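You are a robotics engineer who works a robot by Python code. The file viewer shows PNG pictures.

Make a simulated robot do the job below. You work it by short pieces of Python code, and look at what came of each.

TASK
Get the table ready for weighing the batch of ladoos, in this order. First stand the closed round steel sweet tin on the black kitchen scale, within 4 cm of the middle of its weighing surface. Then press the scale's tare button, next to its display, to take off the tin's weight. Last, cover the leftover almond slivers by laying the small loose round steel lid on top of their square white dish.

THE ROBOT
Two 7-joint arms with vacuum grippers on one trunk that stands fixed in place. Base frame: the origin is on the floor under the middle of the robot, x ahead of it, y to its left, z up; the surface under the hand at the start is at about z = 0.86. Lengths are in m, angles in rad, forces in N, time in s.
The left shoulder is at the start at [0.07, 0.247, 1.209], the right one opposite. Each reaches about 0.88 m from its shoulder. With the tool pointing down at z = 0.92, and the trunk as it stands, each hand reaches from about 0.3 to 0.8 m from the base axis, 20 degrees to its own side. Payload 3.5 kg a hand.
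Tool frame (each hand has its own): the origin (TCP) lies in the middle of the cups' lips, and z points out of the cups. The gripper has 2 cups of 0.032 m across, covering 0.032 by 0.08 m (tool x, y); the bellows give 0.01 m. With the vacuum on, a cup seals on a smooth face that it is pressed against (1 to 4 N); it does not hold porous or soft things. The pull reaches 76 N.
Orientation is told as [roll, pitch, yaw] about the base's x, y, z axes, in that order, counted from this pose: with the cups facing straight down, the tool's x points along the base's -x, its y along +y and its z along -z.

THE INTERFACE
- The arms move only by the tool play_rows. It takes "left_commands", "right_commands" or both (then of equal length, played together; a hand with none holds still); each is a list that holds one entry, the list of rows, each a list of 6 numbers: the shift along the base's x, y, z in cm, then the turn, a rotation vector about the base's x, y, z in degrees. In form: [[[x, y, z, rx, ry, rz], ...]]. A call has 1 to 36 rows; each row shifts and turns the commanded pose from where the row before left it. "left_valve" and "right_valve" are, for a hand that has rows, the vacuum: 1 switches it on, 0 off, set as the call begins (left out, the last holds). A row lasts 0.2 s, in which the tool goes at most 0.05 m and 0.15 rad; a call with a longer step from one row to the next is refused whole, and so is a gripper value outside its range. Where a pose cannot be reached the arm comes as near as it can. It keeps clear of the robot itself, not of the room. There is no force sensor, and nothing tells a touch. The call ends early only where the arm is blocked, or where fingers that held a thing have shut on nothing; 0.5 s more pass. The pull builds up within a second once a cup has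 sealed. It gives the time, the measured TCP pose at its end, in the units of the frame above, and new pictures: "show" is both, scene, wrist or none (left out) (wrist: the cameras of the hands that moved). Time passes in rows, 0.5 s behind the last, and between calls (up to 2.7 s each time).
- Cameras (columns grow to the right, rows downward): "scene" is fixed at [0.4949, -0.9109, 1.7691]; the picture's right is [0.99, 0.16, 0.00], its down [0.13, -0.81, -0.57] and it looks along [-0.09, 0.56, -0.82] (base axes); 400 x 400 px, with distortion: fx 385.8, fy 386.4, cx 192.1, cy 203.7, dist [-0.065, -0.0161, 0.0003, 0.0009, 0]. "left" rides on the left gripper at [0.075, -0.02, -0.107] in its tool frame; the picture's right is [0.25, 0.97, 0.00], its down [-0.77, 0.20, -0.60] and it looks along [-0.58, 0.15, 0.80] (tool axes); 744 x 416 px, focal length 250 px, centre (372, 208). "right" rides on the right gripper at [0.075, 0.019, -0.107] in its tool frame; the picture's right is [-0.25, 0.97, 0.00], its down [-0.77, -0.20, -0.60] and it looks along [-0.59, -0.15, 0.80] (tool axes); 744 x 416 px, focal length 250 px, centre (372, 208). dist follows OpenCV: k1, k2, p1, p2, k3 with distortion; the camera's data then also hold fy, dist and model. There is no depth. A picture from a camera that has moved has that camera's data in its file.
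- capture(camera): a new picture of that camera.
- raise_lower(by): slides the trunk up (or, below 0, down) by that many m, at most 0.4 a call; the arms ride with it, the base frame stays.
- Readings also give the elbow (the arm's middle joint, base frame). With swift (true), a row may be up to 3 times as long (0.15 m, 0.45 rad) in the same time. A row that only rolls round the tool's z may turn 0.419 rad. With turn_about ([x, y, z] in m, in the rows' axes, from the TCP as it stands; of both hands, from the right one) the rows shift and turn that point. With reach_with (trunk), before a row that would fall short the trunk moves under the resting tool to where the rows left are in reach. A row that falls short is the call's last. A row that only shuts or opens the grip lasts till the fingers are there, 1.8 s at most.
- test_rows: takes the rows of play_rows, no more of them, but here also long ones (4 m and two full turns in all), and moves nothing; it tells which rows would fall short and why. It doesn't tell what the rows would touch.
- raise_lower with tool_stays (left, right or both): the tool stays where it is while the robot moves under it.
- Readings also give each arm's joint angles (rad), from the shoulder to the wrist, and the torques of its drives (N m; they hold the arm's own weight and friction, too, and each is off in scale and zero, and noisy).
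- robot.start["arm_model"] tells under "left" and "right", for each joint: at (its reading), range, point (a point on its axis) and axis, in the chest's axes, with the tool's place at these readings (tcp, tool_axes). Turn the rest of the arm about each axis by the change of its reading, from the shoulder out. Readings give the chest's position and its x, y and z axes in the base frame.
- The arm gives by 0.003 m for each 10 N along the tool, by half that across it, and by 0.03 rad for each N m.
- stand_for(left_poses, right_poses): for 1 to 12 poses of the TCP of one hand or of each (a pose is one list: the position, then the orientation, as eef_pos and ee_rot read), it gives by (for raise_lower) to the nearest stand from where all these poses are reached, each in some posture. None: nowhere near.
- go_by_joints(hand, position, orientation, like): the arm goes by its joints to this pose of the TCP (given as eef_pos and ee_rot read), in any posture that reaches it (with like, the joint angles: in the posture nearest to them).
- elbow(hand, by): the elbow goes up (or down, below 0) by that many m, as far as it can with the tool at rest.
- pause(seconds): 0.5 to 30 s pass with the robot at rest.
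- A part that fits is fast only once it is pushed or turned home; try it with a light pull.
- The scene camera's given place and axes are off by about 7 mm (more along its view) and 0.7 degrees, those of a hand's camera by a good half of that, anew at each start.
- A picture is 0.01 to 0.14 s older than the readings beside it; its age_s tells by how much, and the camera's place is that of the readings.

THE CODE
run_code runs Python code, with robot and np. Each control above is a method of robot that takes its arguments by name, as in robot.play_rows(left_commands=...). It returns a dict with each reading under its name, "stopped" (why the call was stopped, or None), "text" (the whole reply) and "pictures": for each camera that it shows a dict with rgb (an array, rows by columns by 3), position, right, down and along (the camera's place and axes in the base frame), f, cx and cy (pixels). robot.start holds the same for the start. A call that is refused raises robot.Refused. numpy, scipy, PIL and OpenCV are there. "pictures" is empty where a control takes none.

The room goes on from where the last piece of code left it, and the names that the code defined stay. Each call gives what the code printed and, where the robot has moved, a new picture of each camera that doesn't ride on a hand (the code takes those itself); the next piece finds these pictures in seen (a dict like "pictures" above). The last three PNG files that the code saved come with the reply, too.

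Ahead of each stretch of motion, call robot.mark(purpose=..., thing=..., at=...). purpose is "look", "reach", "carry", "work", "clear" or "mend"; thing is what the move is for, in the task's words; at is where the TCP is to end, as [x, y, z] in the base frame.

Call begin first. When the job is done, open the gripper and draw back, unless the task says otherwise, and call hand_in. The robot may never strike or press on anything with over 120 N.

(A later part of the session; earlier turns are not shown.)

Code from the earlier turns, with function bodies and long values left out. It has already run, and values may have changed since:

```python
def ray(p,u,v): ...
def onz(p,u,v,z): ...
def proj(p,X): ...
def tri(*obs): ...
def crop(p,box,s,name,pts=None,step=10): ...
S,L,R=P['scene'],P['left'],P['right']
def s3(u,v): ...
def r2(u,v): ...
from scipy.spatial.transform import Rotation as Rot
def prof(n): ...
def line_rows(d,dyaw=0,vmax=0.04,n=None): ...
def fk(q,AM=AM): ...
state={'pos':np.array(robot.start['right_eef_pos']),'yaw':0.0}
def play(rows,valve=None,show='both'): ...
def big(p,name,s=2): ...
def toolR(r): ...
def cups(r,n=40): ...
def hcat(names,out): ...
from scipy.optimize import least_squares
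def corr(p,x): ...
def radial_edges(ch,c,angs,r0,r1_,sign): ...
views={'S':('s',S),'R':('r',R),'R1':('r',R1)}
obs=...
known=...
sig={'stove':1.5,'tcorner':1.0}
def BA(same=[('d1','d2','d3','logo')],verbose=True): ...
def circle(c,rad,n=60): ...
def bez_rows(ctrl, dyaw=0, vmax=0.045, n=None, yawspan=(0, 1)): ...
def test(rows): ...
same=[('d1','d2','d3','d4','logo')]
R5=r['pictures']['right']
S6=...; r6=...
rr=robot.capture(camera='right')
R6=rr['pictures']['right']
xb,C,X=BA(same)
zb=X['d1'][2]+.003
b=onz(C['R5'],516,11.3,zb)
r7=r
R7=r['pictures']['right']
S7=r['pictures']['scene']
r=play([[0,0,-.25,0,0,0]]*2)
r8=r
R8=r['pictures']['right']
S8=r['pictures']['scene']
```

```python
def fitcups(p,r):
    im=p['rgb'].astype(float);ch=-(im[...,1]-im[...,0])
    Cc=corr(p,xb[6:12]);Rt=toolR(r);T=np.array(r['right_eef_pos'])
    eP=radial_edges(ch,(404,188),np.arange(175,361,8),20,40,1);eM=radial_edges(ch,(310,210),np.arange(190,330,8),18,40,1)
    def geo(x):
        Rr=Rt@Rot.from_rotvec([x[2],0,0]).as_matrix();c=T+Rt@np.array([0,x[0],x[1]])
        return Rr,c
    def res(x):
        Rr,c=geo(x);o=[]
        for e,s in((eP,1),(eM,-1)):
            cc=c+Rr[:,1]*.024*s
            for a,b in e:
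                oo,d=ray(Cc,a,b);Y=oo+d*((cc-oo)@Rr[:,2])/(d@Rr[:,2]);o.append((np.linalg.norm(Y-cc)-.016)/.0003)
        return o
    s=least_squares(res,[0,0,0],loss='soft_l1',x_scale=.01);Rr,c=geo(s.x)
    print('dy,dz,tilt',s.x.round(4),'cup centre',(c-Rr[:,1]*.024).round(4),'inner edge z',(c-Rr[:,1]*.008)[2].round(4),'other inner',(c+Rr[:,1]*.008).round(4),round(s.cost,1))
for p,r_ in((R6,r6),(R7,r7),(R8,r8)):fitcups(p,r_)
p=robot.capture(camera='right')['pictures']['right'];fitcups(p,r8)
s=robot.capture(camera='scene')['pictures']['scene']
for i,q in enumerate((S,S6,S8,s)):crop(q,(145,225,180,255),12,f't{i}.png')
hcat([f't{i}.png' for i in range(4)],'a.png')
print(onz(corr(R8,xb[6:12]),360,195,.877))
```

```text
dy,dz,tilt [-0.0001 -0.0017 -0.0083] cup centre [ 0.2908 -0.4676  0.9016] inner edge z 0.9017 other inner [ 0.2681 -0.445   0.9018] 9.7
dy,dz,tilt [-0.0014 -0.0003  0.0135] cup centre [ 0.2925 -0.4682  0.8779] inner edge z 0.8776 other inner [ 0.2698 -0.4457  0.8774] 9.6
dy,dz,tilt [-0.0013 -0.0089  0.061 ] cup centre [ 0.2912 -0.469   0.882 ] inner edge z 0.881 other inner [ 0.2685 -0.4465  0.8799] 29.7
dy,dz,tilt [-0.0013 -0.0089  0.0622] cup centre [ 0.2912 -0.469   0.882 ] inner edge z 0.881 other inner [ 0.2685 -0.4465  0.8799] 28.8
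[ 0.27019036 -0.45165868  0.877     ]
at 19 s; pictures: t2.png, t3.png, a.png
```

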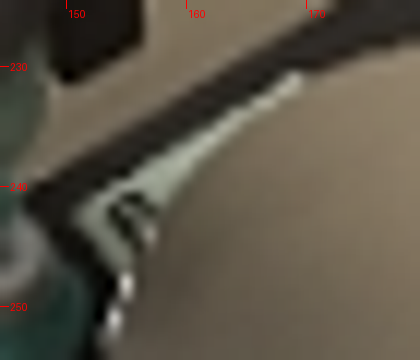

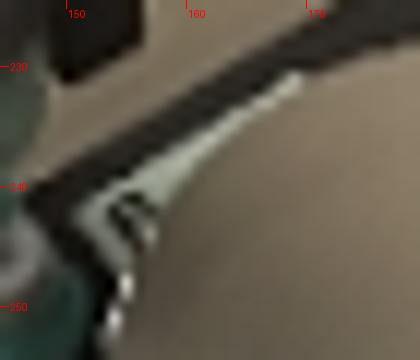

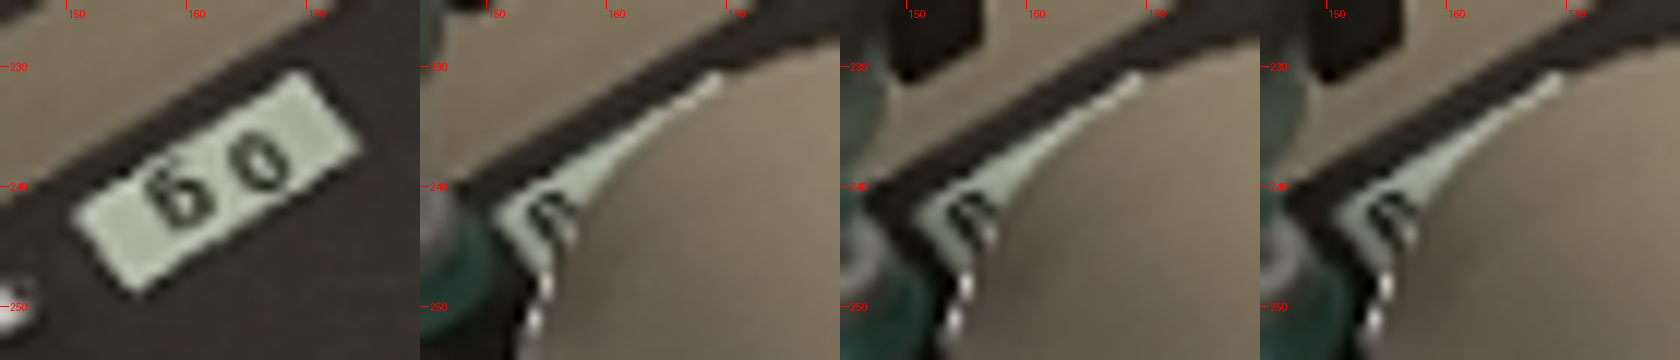

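```python
robot.mark(purpose='work',thing="scale's tare button",at=[0.275,-0.451,0.866])
r=play([[0,0,-.25,0,0,0]]*2);r9=r;R9=r['pictures']['right'];S9=r['pictures']['scene'];crop(S9,(120,215,190,275),14,'b.png');crop(R9,(260,135,450,285),7,'c.png');fitcups(R9,r9)
```

```text
time: 19.6
right_eef_pos: [0.2739, -0.4507, 0.868]
right_ee_rot: [-0.007, 0.0, 0.789]
right_joint angles: [2.08, 0.271, -0.766, 2.344, -0.545, 0.173, -1.518]
right_joint torques: [13.67, -4.04, -2.1, 0.02, 0.09, 0.5, -0.15]
right_elbow: [0.38, -0.3617, 1.3546]
right joints allow a turn about the tool's z of: [4.538, -1.396]
trunk travel left (down, up): [-0.705, 0.135]
chest position: [-0.0003, 0.0012, 1.2096]
chest axes: [[1.0, 0.0, 0.0003], [0.0, 1.0, -0.0007], [-0.0003, 0.0007, 1.0]]
cmd {'pos': array([ 0.276, -0.451,  0.866]), 'yaw': np.float64(45.0)} stopped None
dy,dz,tilt [-0.001  -0.0091  0.0669] cup centre [ 0.2915 -0.4682  0.8789] inner edge z 0.8777 other inner [ 0.2689 -0.4457  0.8766] 6.9
at 20 s; pictures: scene, b.png, c.png
```

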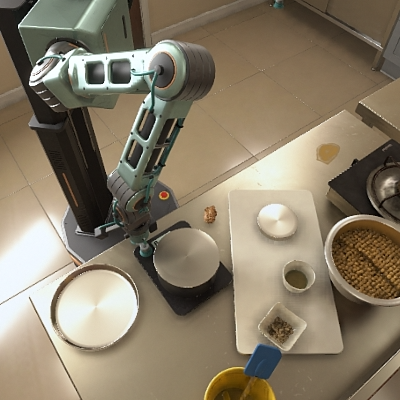

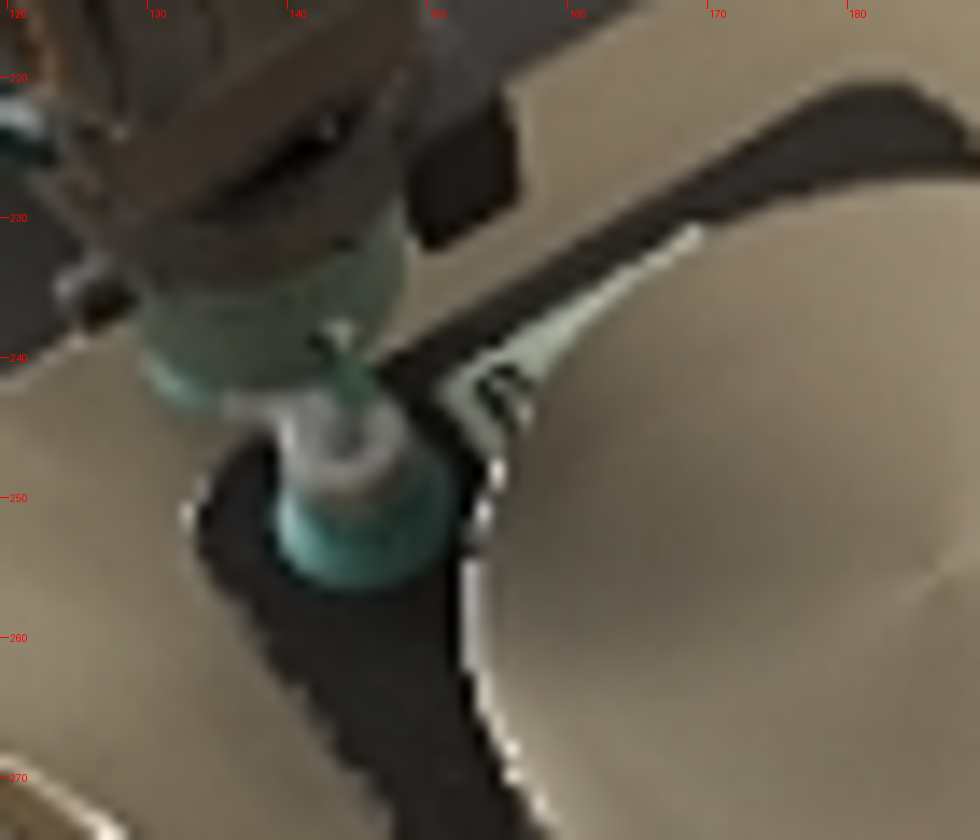

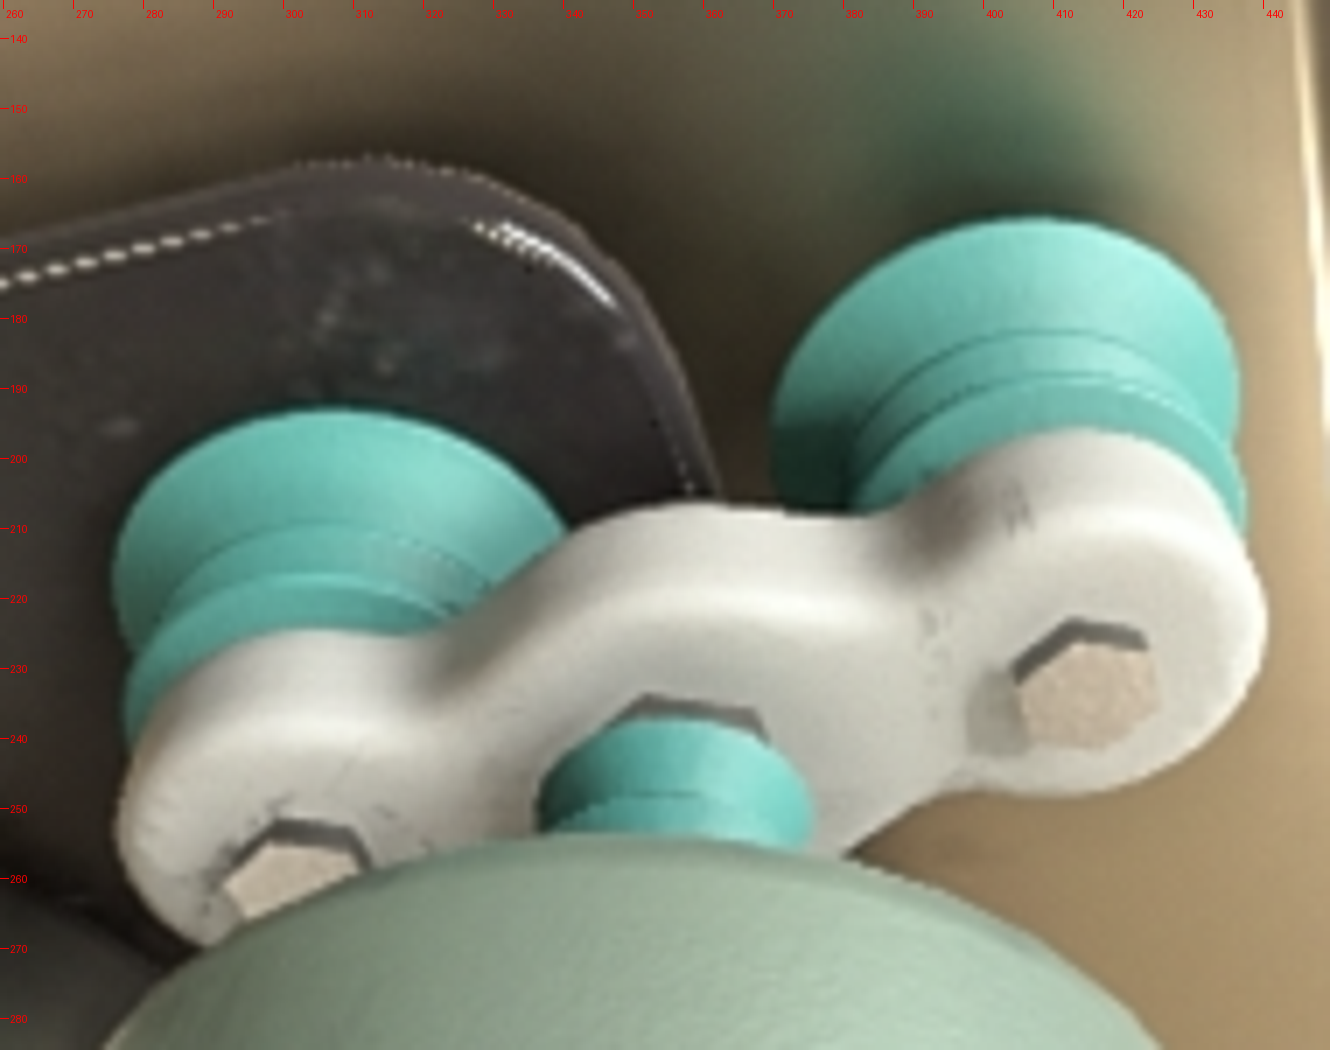

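```python
robot.mark(purpose='clear',thing="scale's tare button",at=[0.278,-0.447,0.975])
r=play(line_rows(np.array([0.278,-0.447,0.975])-state['pos'],0,n=6));r10=r
R10=robot.capture(camera='right')['pictures']['right'];S10=robot.capture(camera='scene')['pictures']['scene'];crop(S10,(120,215,190,275),14,'b.png');big(R10,'c.png')
```

```text
time: 21.3
right_eef_pos: [0.2775, -0.4471, 0.975]
right_ee_rot: [-0.004, 0.003, 0.788]
right_joint angles: [2.389, 0.091, -0.962, 2.461, -0.552, -0.108, -1.559]
right_joint torques: [12.51, -5.15, -1.98, -1.56, 0.08, 0.03, -0.09]
right_elbow: [0.3248, -0.3025, 1.4569]
right joints allow a turn about the tool's z of: [4.538, -1.396]
trunk travel left (down, up): [-0.705, 0.135]
chest position: [0.0003, 0.0002, 1.2088]
chest axes: [[1.0, 0.0, -0.0002], [0.0, 1.0, 0.0002], [0.0002, -0.0002, 1.0]]
cmd {'pos': array([ 0.278, -0.447,  0.975]), 'yaw': np.float64(45.0)} stopped None
at 21 s; pictures: scene, b.png, c.png
```

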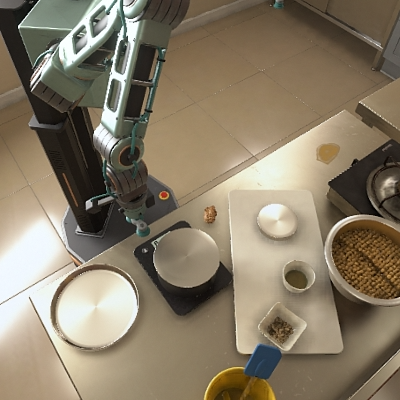

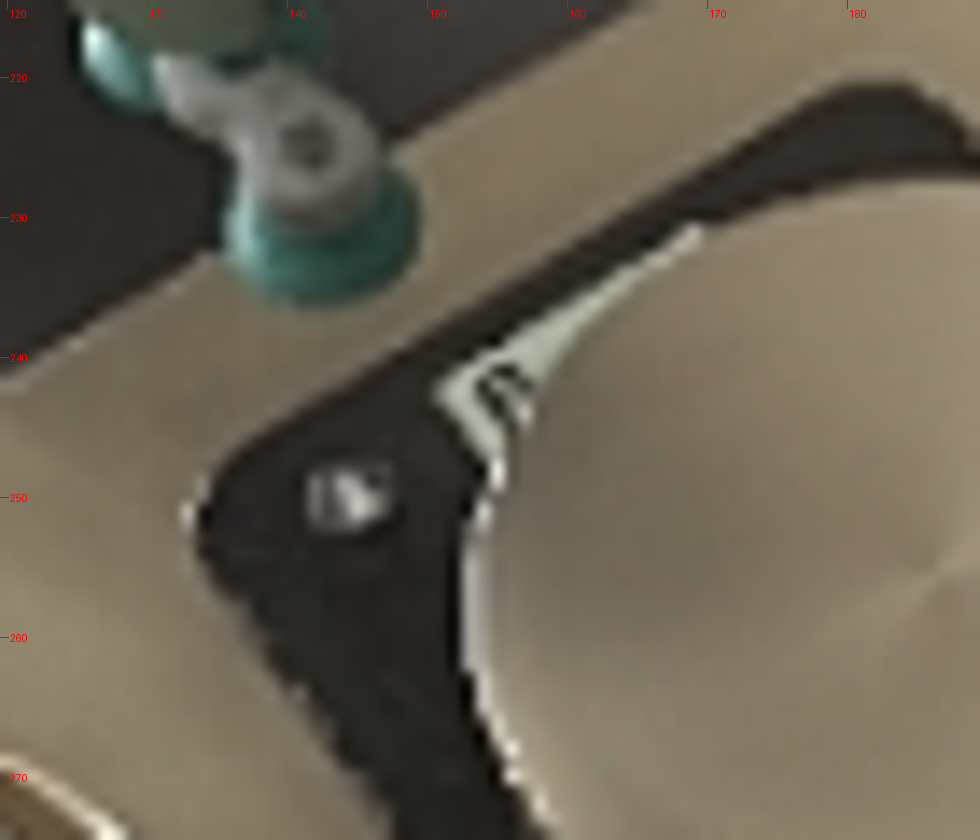

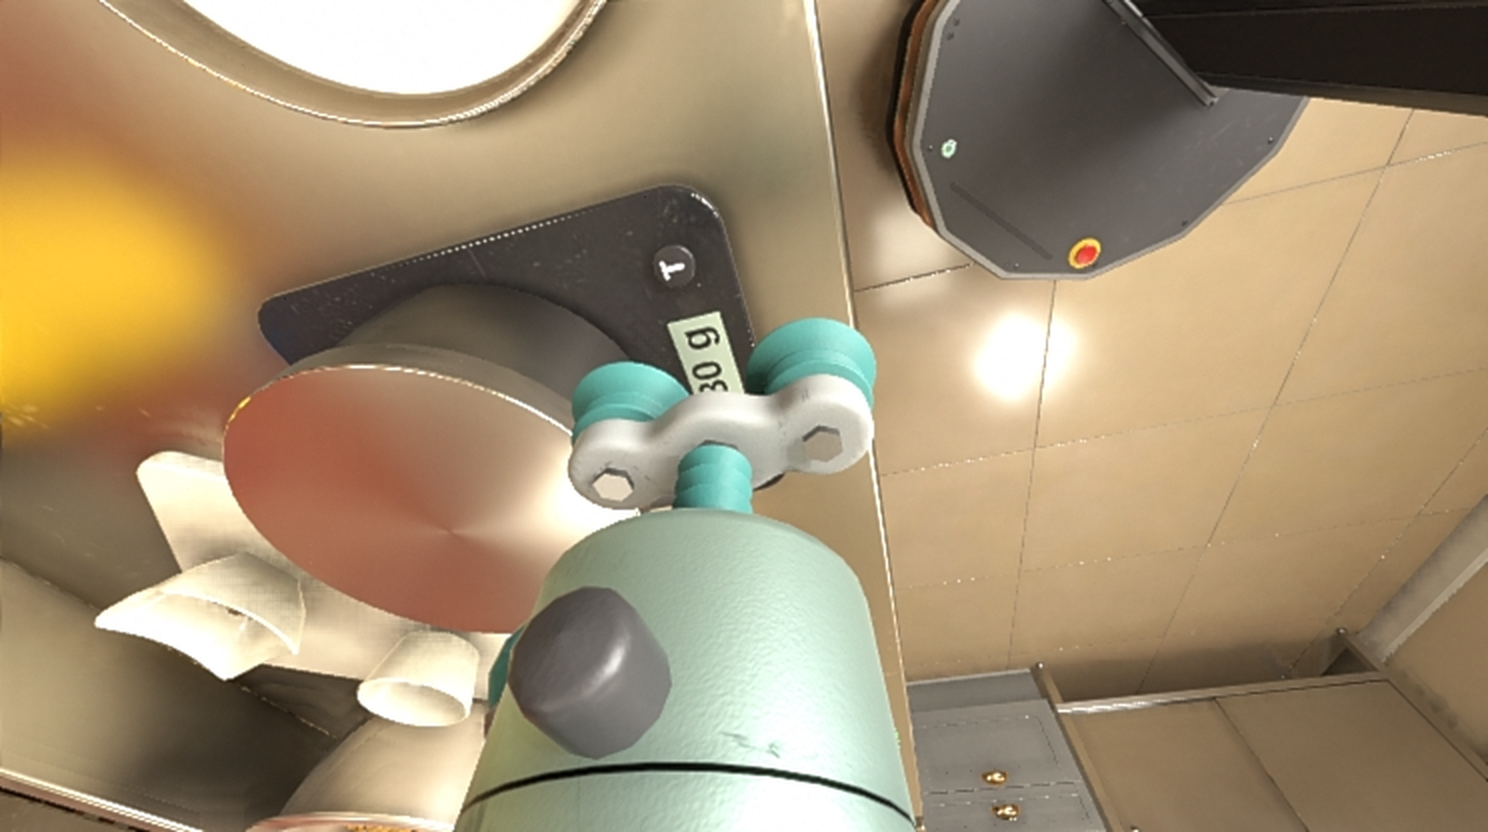

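```python
rp=robot.pause(seconds=1.5);print(rp['right_eef_pos'],rp['right_ee_rot'],rp['right_joint torques'])
R11=robot.capture(camera='right')['pictures']['right']
crop(R11,(310,110,390,200),12,'a.png')
for i,(p,box) in enumerate(((R5,(490,0,540,40)),(R6,(305,160,355,200)))):
    q=dict(p);q['rgb']=np.clip(p['rgb'].astype(float)*2.3,0,255).astype('uint8');crop(q,box,16,f't{i}.png')
hcat(['t0.png','t1.png'],'b.png');crop(R11,(310,110,390,200),12,'a.png');crop(R11,(35,260,250,370),6,'c.png')
```

```text
[0.2775, -0.4468, 0.9748] [-0.004, 0.003, 0.788] [13.14, -5.67, -2.3, -1.11, 0.09, 0.09, -0.07]
at 23 s; pictures: scene, b.png, a.png, c.png
```

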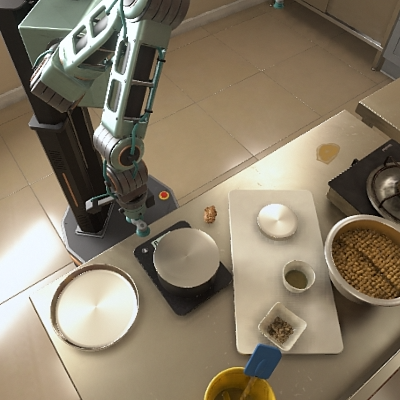

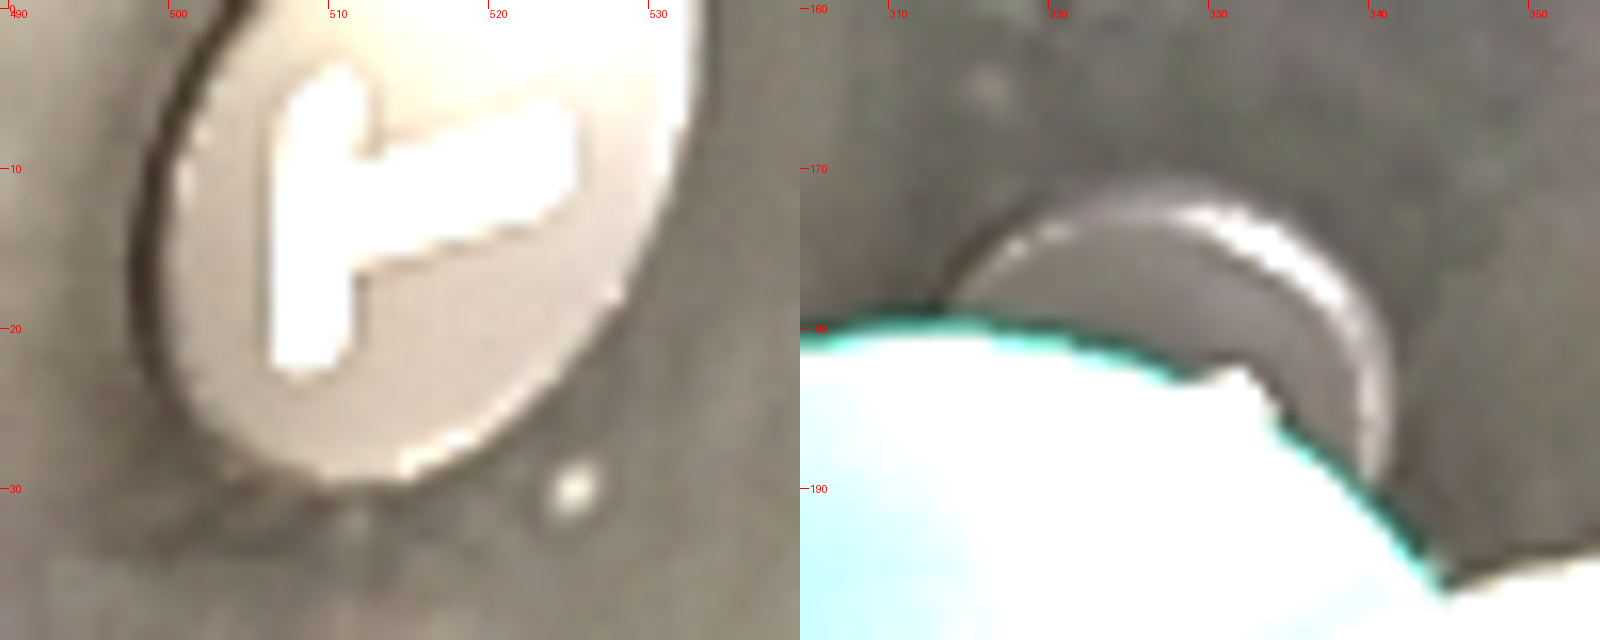

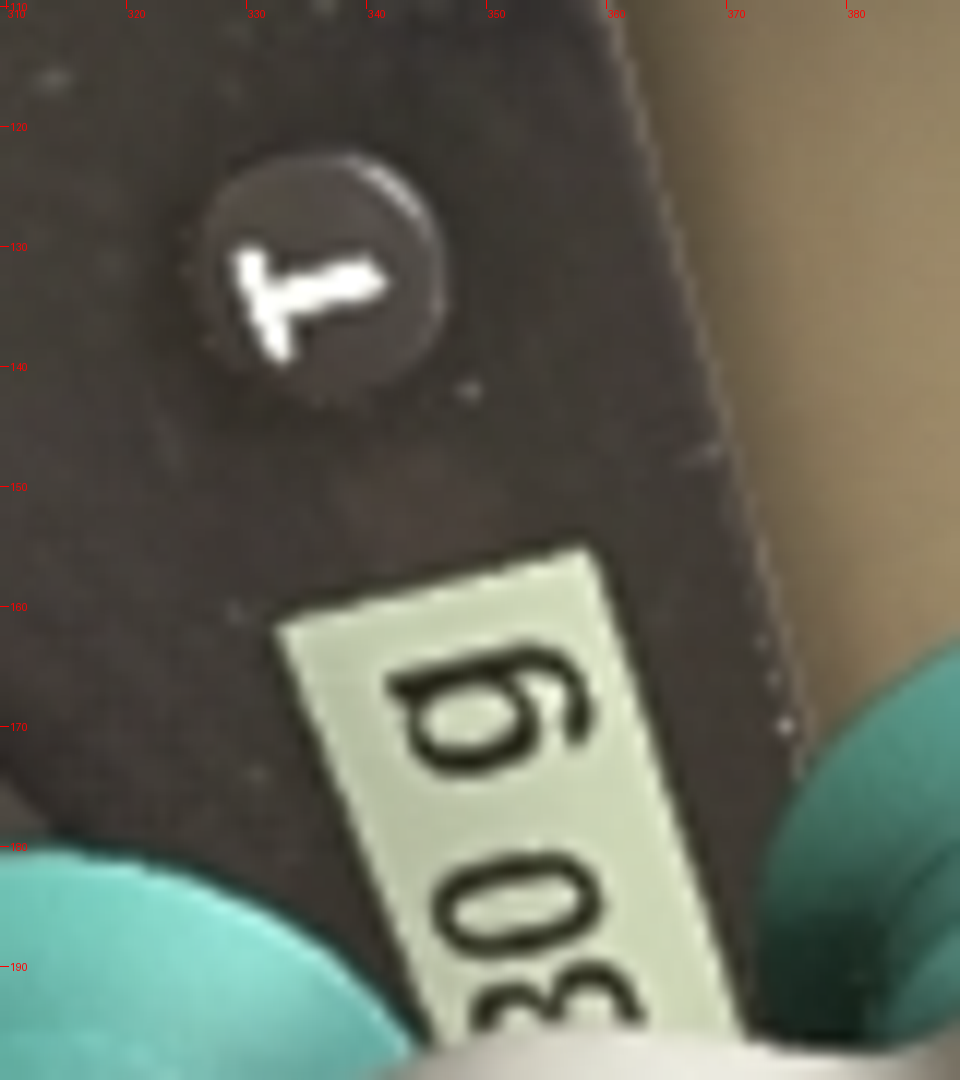

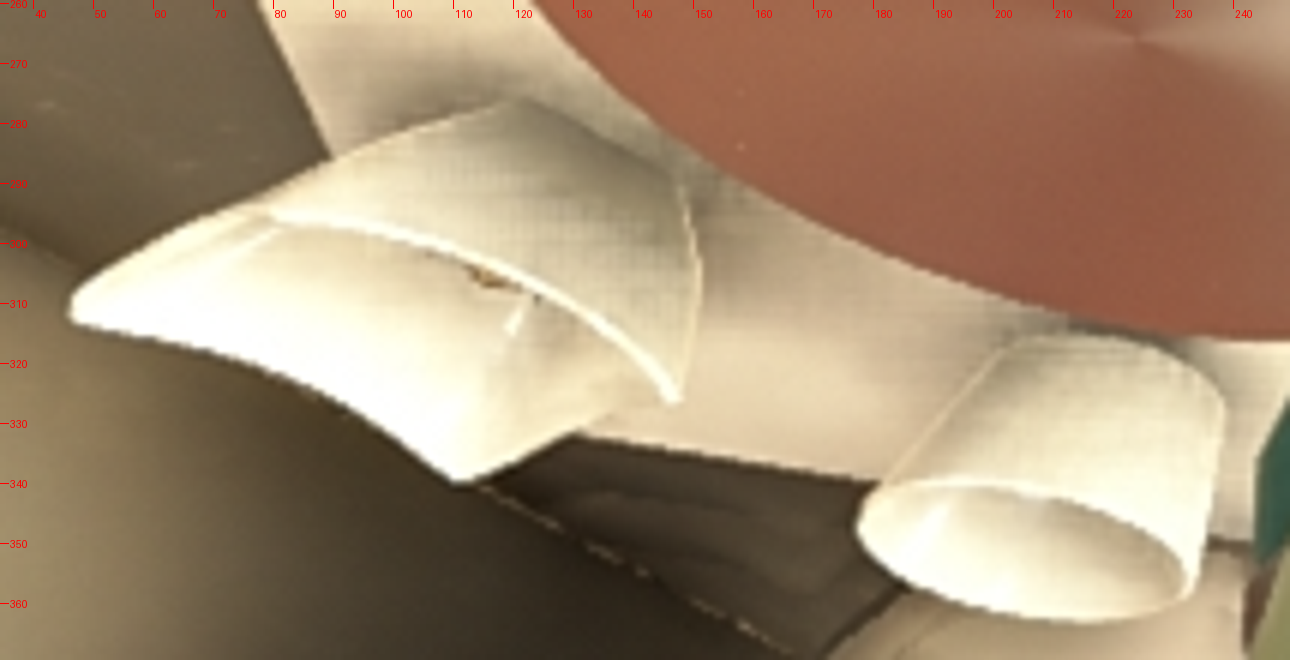

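```python
views['R11']=('r',R11)
obs['d2'].append(('R11',332.3,161.5));obs['d4'].append(('R11',358.4,154.9));obs['btn'].append(('R11',336,133.8))
obs['tin2'].append(('R11',224,266.2))
obs['A'].append(('R11',79,295.3));obs['B'].append(('R11',146.8,326.2));obs['C'].append(('R11',111,339.6));obs['D'].append(('R11',46.6,312))
xb,C,X=BA(same)
th=18.;ax=np.array([1,-1,0])/2**.5
Rl=Rot.from_rotvec(np.radians(th)*ax).as_matrix()@Rot.from_euler('z',45,degrees=True).as_matrix()@np.diag([-1,1,-1.])
btn=onz(C['R11'],336,133.8,X['d1'][2]+.002);print('btn',btn)
touch=btn-Rl@np.array([0.0145,-0.022,0]);tz=Rl[:,2];print(touch,tz)
def with_rot(rows,rv,span=(0,.8)):
    a=np.array(rows,float);n=len(a);t=np.clip((np.linspace(0,1,n+1)-span[0])/(span[1]-span[0]),0,1);f=np.diff(.5-.5*np.cos(np.pi*t))
    a[:,3:]+=f[:,None]*np.array(rv);return a.tolist()
pre=touch-0.012*tz+np.array([.001,0,0])
rows,W=bez_rows([pre-0.04*tz,pre],0,n=8);rows=with_rot(rows,th*ax)
print(W.round(3));test(rows+[[*(2.8*tz),0,0,0]])
```

```text
cost 11.85154439015965 scene [-0.0049  0.      0.0063  0.0013 -0.003   0.0006] wrist [ 0.005   0.0012  0.001  -0.0065  0.0048  0.0009]
tin [ 0.7097 -0.0877  0.9352] [0.0009 0.0007 0.0016] [[0.2, -0.2], [-0.1, 0.1], [0.0, -0.1]]
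lid [ 0.6232 -0.324   0.8887] [0.0008 0.001  0.0013] [[0.2, -0.2], [-0.1, -0.0], [0.1, 0.0], [-0.0, -0.1]]
d1 [ 0.3592 -0.414   0.8779] [0.0008 0.0009 0.0013] [[0.0, 0.2], [0.1, -0.0]]
d2 [ 0.3164 -0.4572  0.8779] [0.0006 0.0006 0.0013] [[-0.1, -0.1], [-0.2, 0.1], [0.1, 0.0], [-0.0, -0.0], [0.0, 0.1]]
d3 [ 0.3418 -0.3965  0.878 ] [0.0008 0.001  0.0014] [[-0.2, 0.1], [0.1, 0.1]]
logo [ 0.4545 -0.5503  0.8779] [0.001  0.001  0.0014] [[-0.3, 0.1], [0.1, 0.2]]
tcorner [0.8452 0.1917 0.8614] [0.0048 0.0063 0.0055] [[0.1, -0.3], [0.1, -0.3], [-0.2, 0.1]]
stove [ 0.7488 -0.2081  0.9296] [0.0017 0.0016 0.0023] [[-0.8, 1.8], [0.9, 0.3], [0.0, 0.2]]
d4 [ 0.2988 -0.4399  0.878 ] [0.0006 0.0007 0.0013] [[0.1, -0.1], [-0.0, -0.2], [-0.1, -0.0], [0.2, 0.2]]
btn [ 0.2904 -0.4659  0.8805] [0.0006 0.0006 0.0014] [[0.5, 0.1], [0.2, -0.0], [0.0, 0.2], [-0.2, -0.3]]
estop [0.1727 0.1423 0.2712] [0.0034 0.0125 0.0158] [[0.0, -0.1], [0.1, 0.0], [-0.1, -0.0]]
A [ 0.5855 -0.633   0.9206] [0.0024 0.0013 0.0021] [[-1.0, 1.4], [0.3, 0.3], [0.1, 0.4]]
B [ 0.629  -0.5671  0.9187] [0.0027 0.001  0.0021] [[-0.1, 0.3], [0.1, -0.1], [-0.0, 0.1], [-0.0, 0.1]]
C [ 0.693  -0.6073  0.9194] [0.0028 0.0012 0.0021] [[0.2, -0.5], [-0.4, -0.2], [0.1, -0.1], [0.0, 0.0]]
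D [ 0.6507 -0.6712  0.9189] [0.0025 0.0013 0.0021] [[-0.1, -0.0], [-0.4, 0.0], [0.2, -0.1], [0.3, 0.2]]
tin2 [ 0.4066 -0.4998  0.9506] [0.0027 0.0009 0.0017] [[0.2, 0.0], [-0.6, -0.2], [0.9, 0.3]]
btn [ 0.29073385 -0.4656242   0.87994818]
[ 0.28492873 -0.44031663  0.88442892] [ 0.21850801  0.21850801 -0.95105652]
[[ 0.278 -0.447  0.975]
 [ 0.278 -0.447  0.972]
 [ 0.277 -0.448  0.963]
 [ 0.277 -0.449  0.95 ]
 [ 0.278 -0.448  0.935]
 [ 0.279 -0.447  0.92 ]
 [ 0.281 -0.445  0.907]
 [ 0.283 -0.444  0.899]
 [ 0.283 -0.443  0.896]]
every row is in reach
at 23 s; pictures: scene
```

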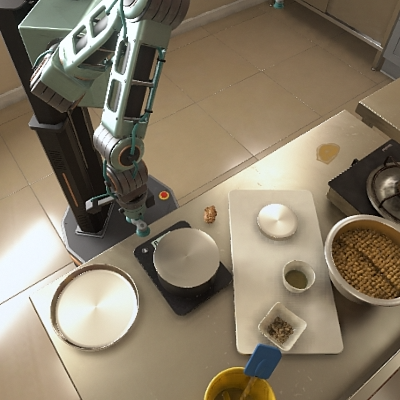

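```python
robot.mark(purpose='mend',thing="scale's tare button",at=[float(v) for v in touch.round(3)])
r=play(rows);r12=r;R12=r['pictures']['right'];S12=r['pictures']['scene'];C12=corr(R12,xb[6:12])
print('rim',np.array(r['right_eef_pos'])+toolR(r)@np.array([0.0145,-0.022,0.012]),'btn',btn)
big(R12,'a.png');big(S12,'b.png',3);crop(C12,(270,135,400,235),9,'c.png',proj(C12,circle(btn,.009,24)))
```

```text
time: 24.6
right_eef_pos: [0.2818, -0.4409, 0.8951]
right_ee_rot: [-0.002, -0.311, 0.789]
right_joint angles: [2.292, 0.536, -0.888, 2.358, -0.686, 0.051, -1.808]
right_joint torques: [11.97, -8.8, -1.31, 0.81, -0.44, 0.08, -0.12]
right_elbow: [0.3039, -0.4504, 1.391]
right joints allow a turn about the tool's z of: [4.712, -1.222]
trunk travel left (down, up): [-0.705, 0.135]
chest position: [0.0003, 0.0004, 1.2088]
chest axes: [[1.0, 0.0, -0.0003], [0.0, 1.0, 0.0], [0.0003, 0.0, 1.0]]
cmd {'pos': array([ 0.28330663, -0.44293872,  0.8958416 ]), 'yaw': np.float64(45.0)} stopped None
rim [ 0.29028104 -0.46361702  0.87928042] btn [ 0.29073385 -0.4656242   0.87994818]
at 25 s; pictures: scene, a.png, b.png, c.png
```

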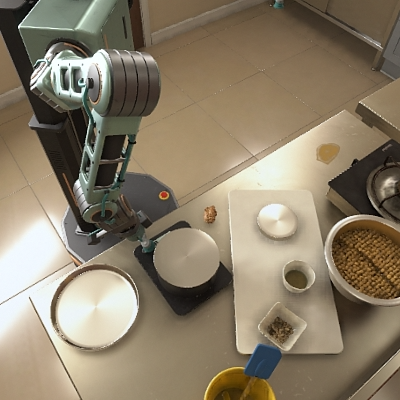

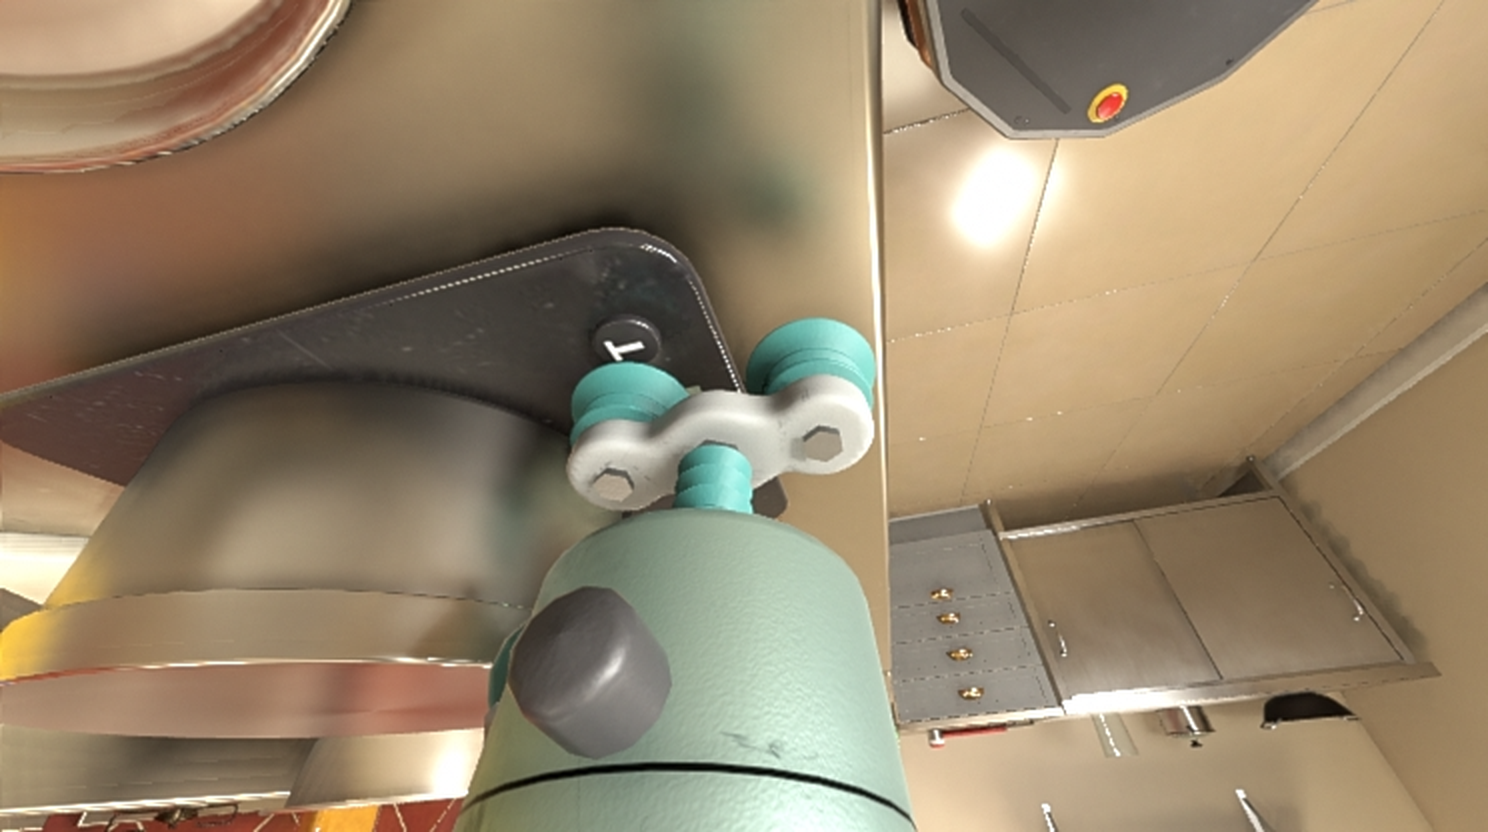

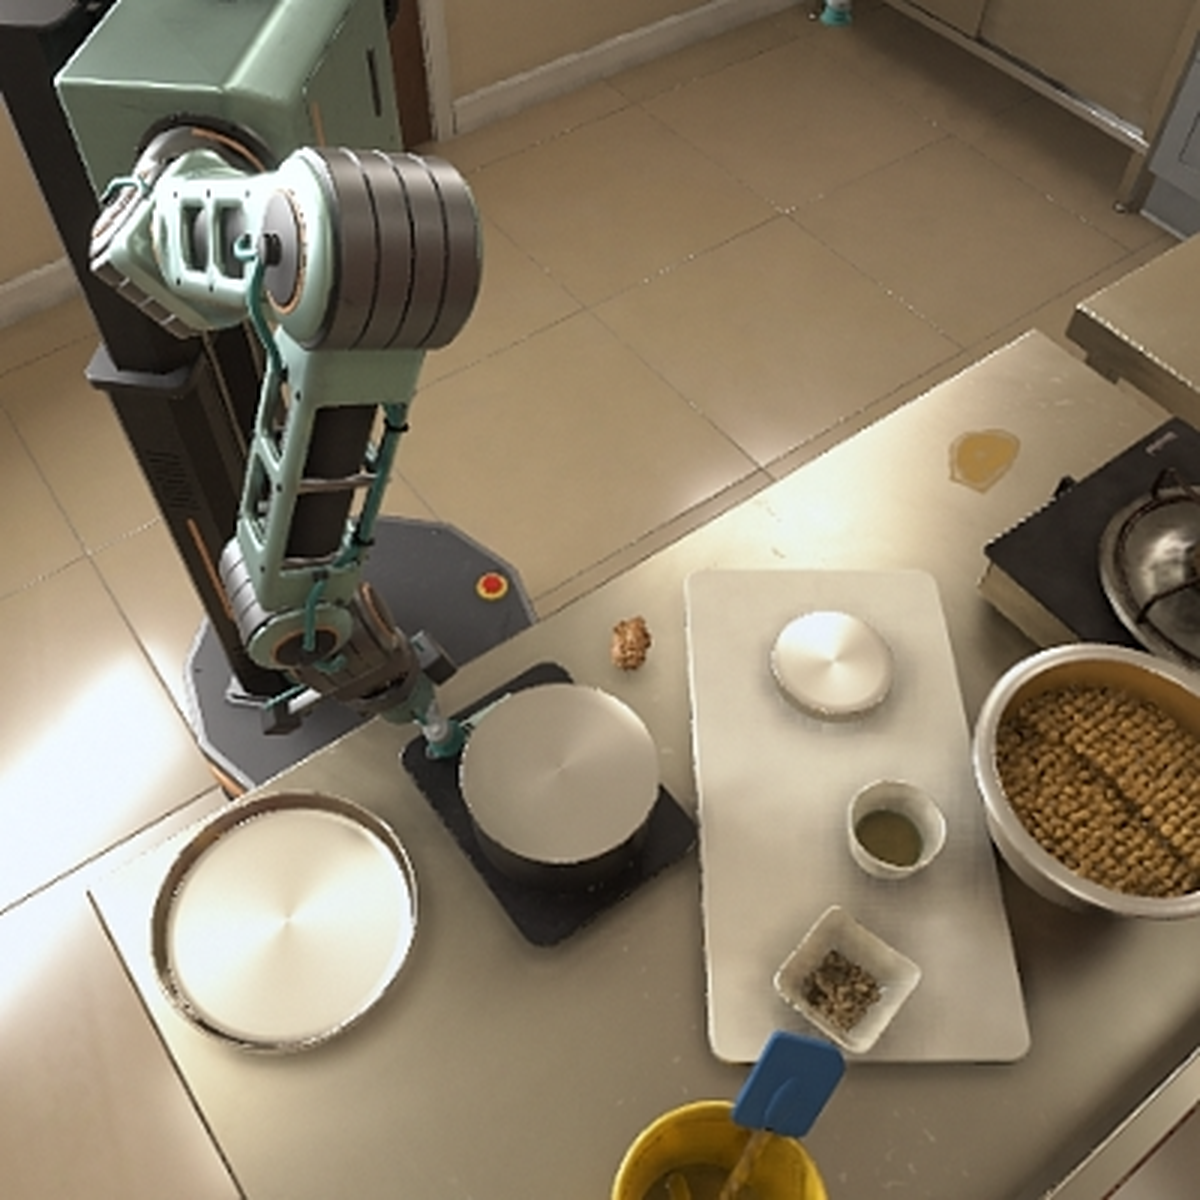

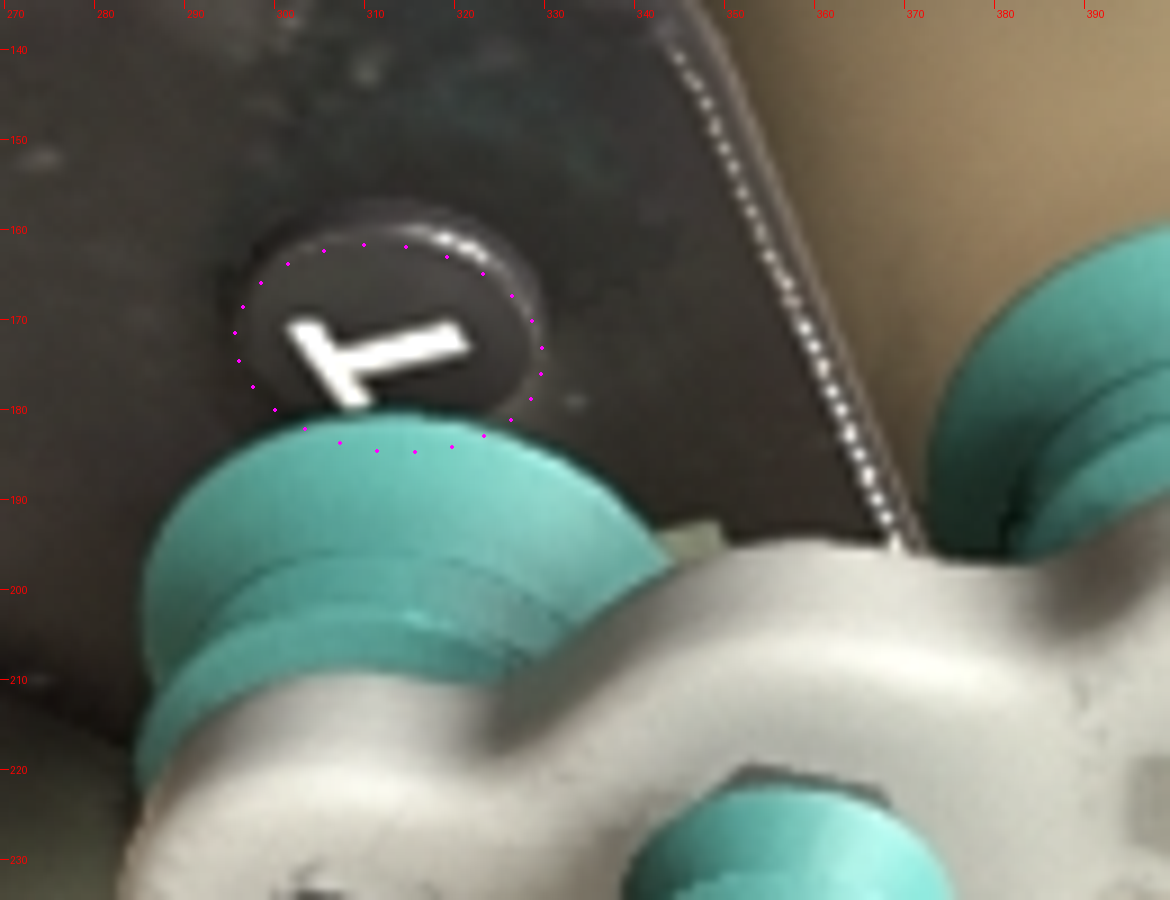

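```python
d=0.028*tz+np.array([0,-0.002,0])
robot.mark(purpose='work',thing="scale's tare button",at=[float(v) for v in (state['pos']+d).round(3)])
rows=np.array(line_rows(0.028*tz,0,n=5));rows[:2,1]-=0.1
r=play(rows);r13=r;R13=r['pictures']['right'];S13=robot.capture(camera='scene')['pictures']['scene'];crop(S13,(120,215,190,275),14,'b.png');crop(R13,(260,135,450,285),7,'c.png')
```

```text
time: 25.9
right_eef_pos: [0.289, -0.4377, 0.8705]
right_ee_rot: [-0.004, -0.309, 0.79]
right_joint angles: [2.217, 0.567, -0.801, 2.321, -0.67, 0.11, -1.787]
right_joint torques: [10.93, -7.71, -1.19, 0.3, 0.22, 0.36, -0.03]
right_elbow: [0.3136, -0.4561, 1.3679]
right joints allow a turn about the tool's z of: [4.712, -1.222]
trunk travel left (down, up): [-0.705, 0.135]
chest position: [-0.0001, 0.0009, 1.2089]
chest axes: [[1.0, 0.0001, 0.0001], [-0.0001, 1.0, -0.0005], [-0.0001, 0.0005, 1.0]]
cmd {'pos': array([ 0.28942486, -0.4388205 ,  0.86921202]), 'yaw': np.float64(45.0)} stopped None
at 26 s; pictures: scene, b.png, c.png
```

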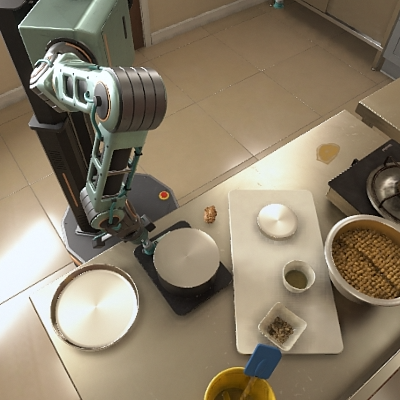

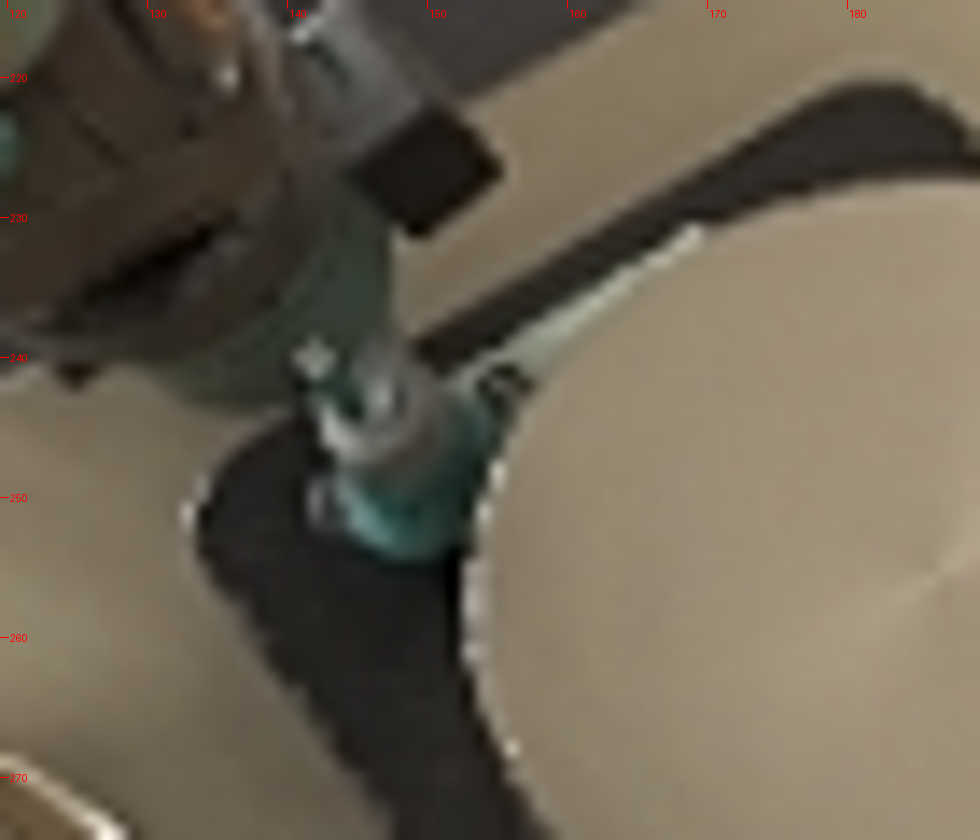

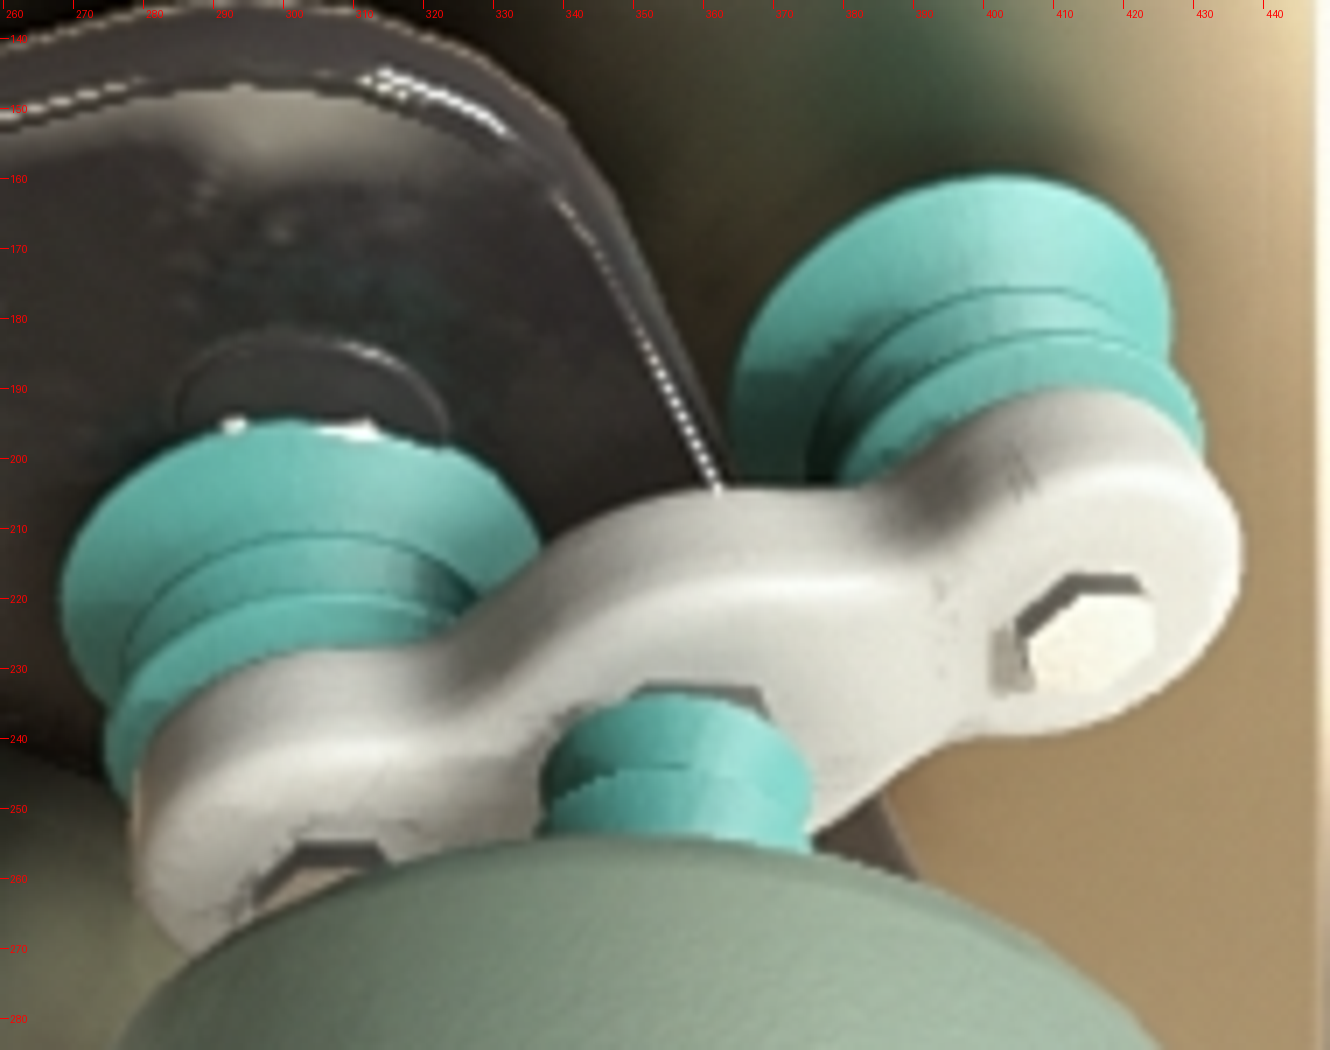

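```python
R13=robot.capture(camera='right')['pictures']['right'];fitcups(R13,r13)
for i,(p,box) in enumerate(((R12,(288,150,338,190)),(R13,(279,172,329,212)))):
    q=dict(p);q['rgb']=np.clip(p['rgb'].astype(float)*2.6,0,255).astype('uint8');crop(q,box,16,f't{i}.png',step=5)
hcat(['t0.png','t1.png'],'a.png')
crop(robot.capture(camera='scene')['pictures']['scene'],(120,215,190,275),14,'b.png');big(R13,'c.png')
```

```text
dy,dz,tilt [-0.0034 -0.0023  0.2118] cup centre [ 0.3065 -0.4582  0.8776] inner edge z 0.8743 other inner [ 0.2858 -0.4347  0.871 ] 221.7
at 26 s; pictures: a.png, b.png, c.png
```

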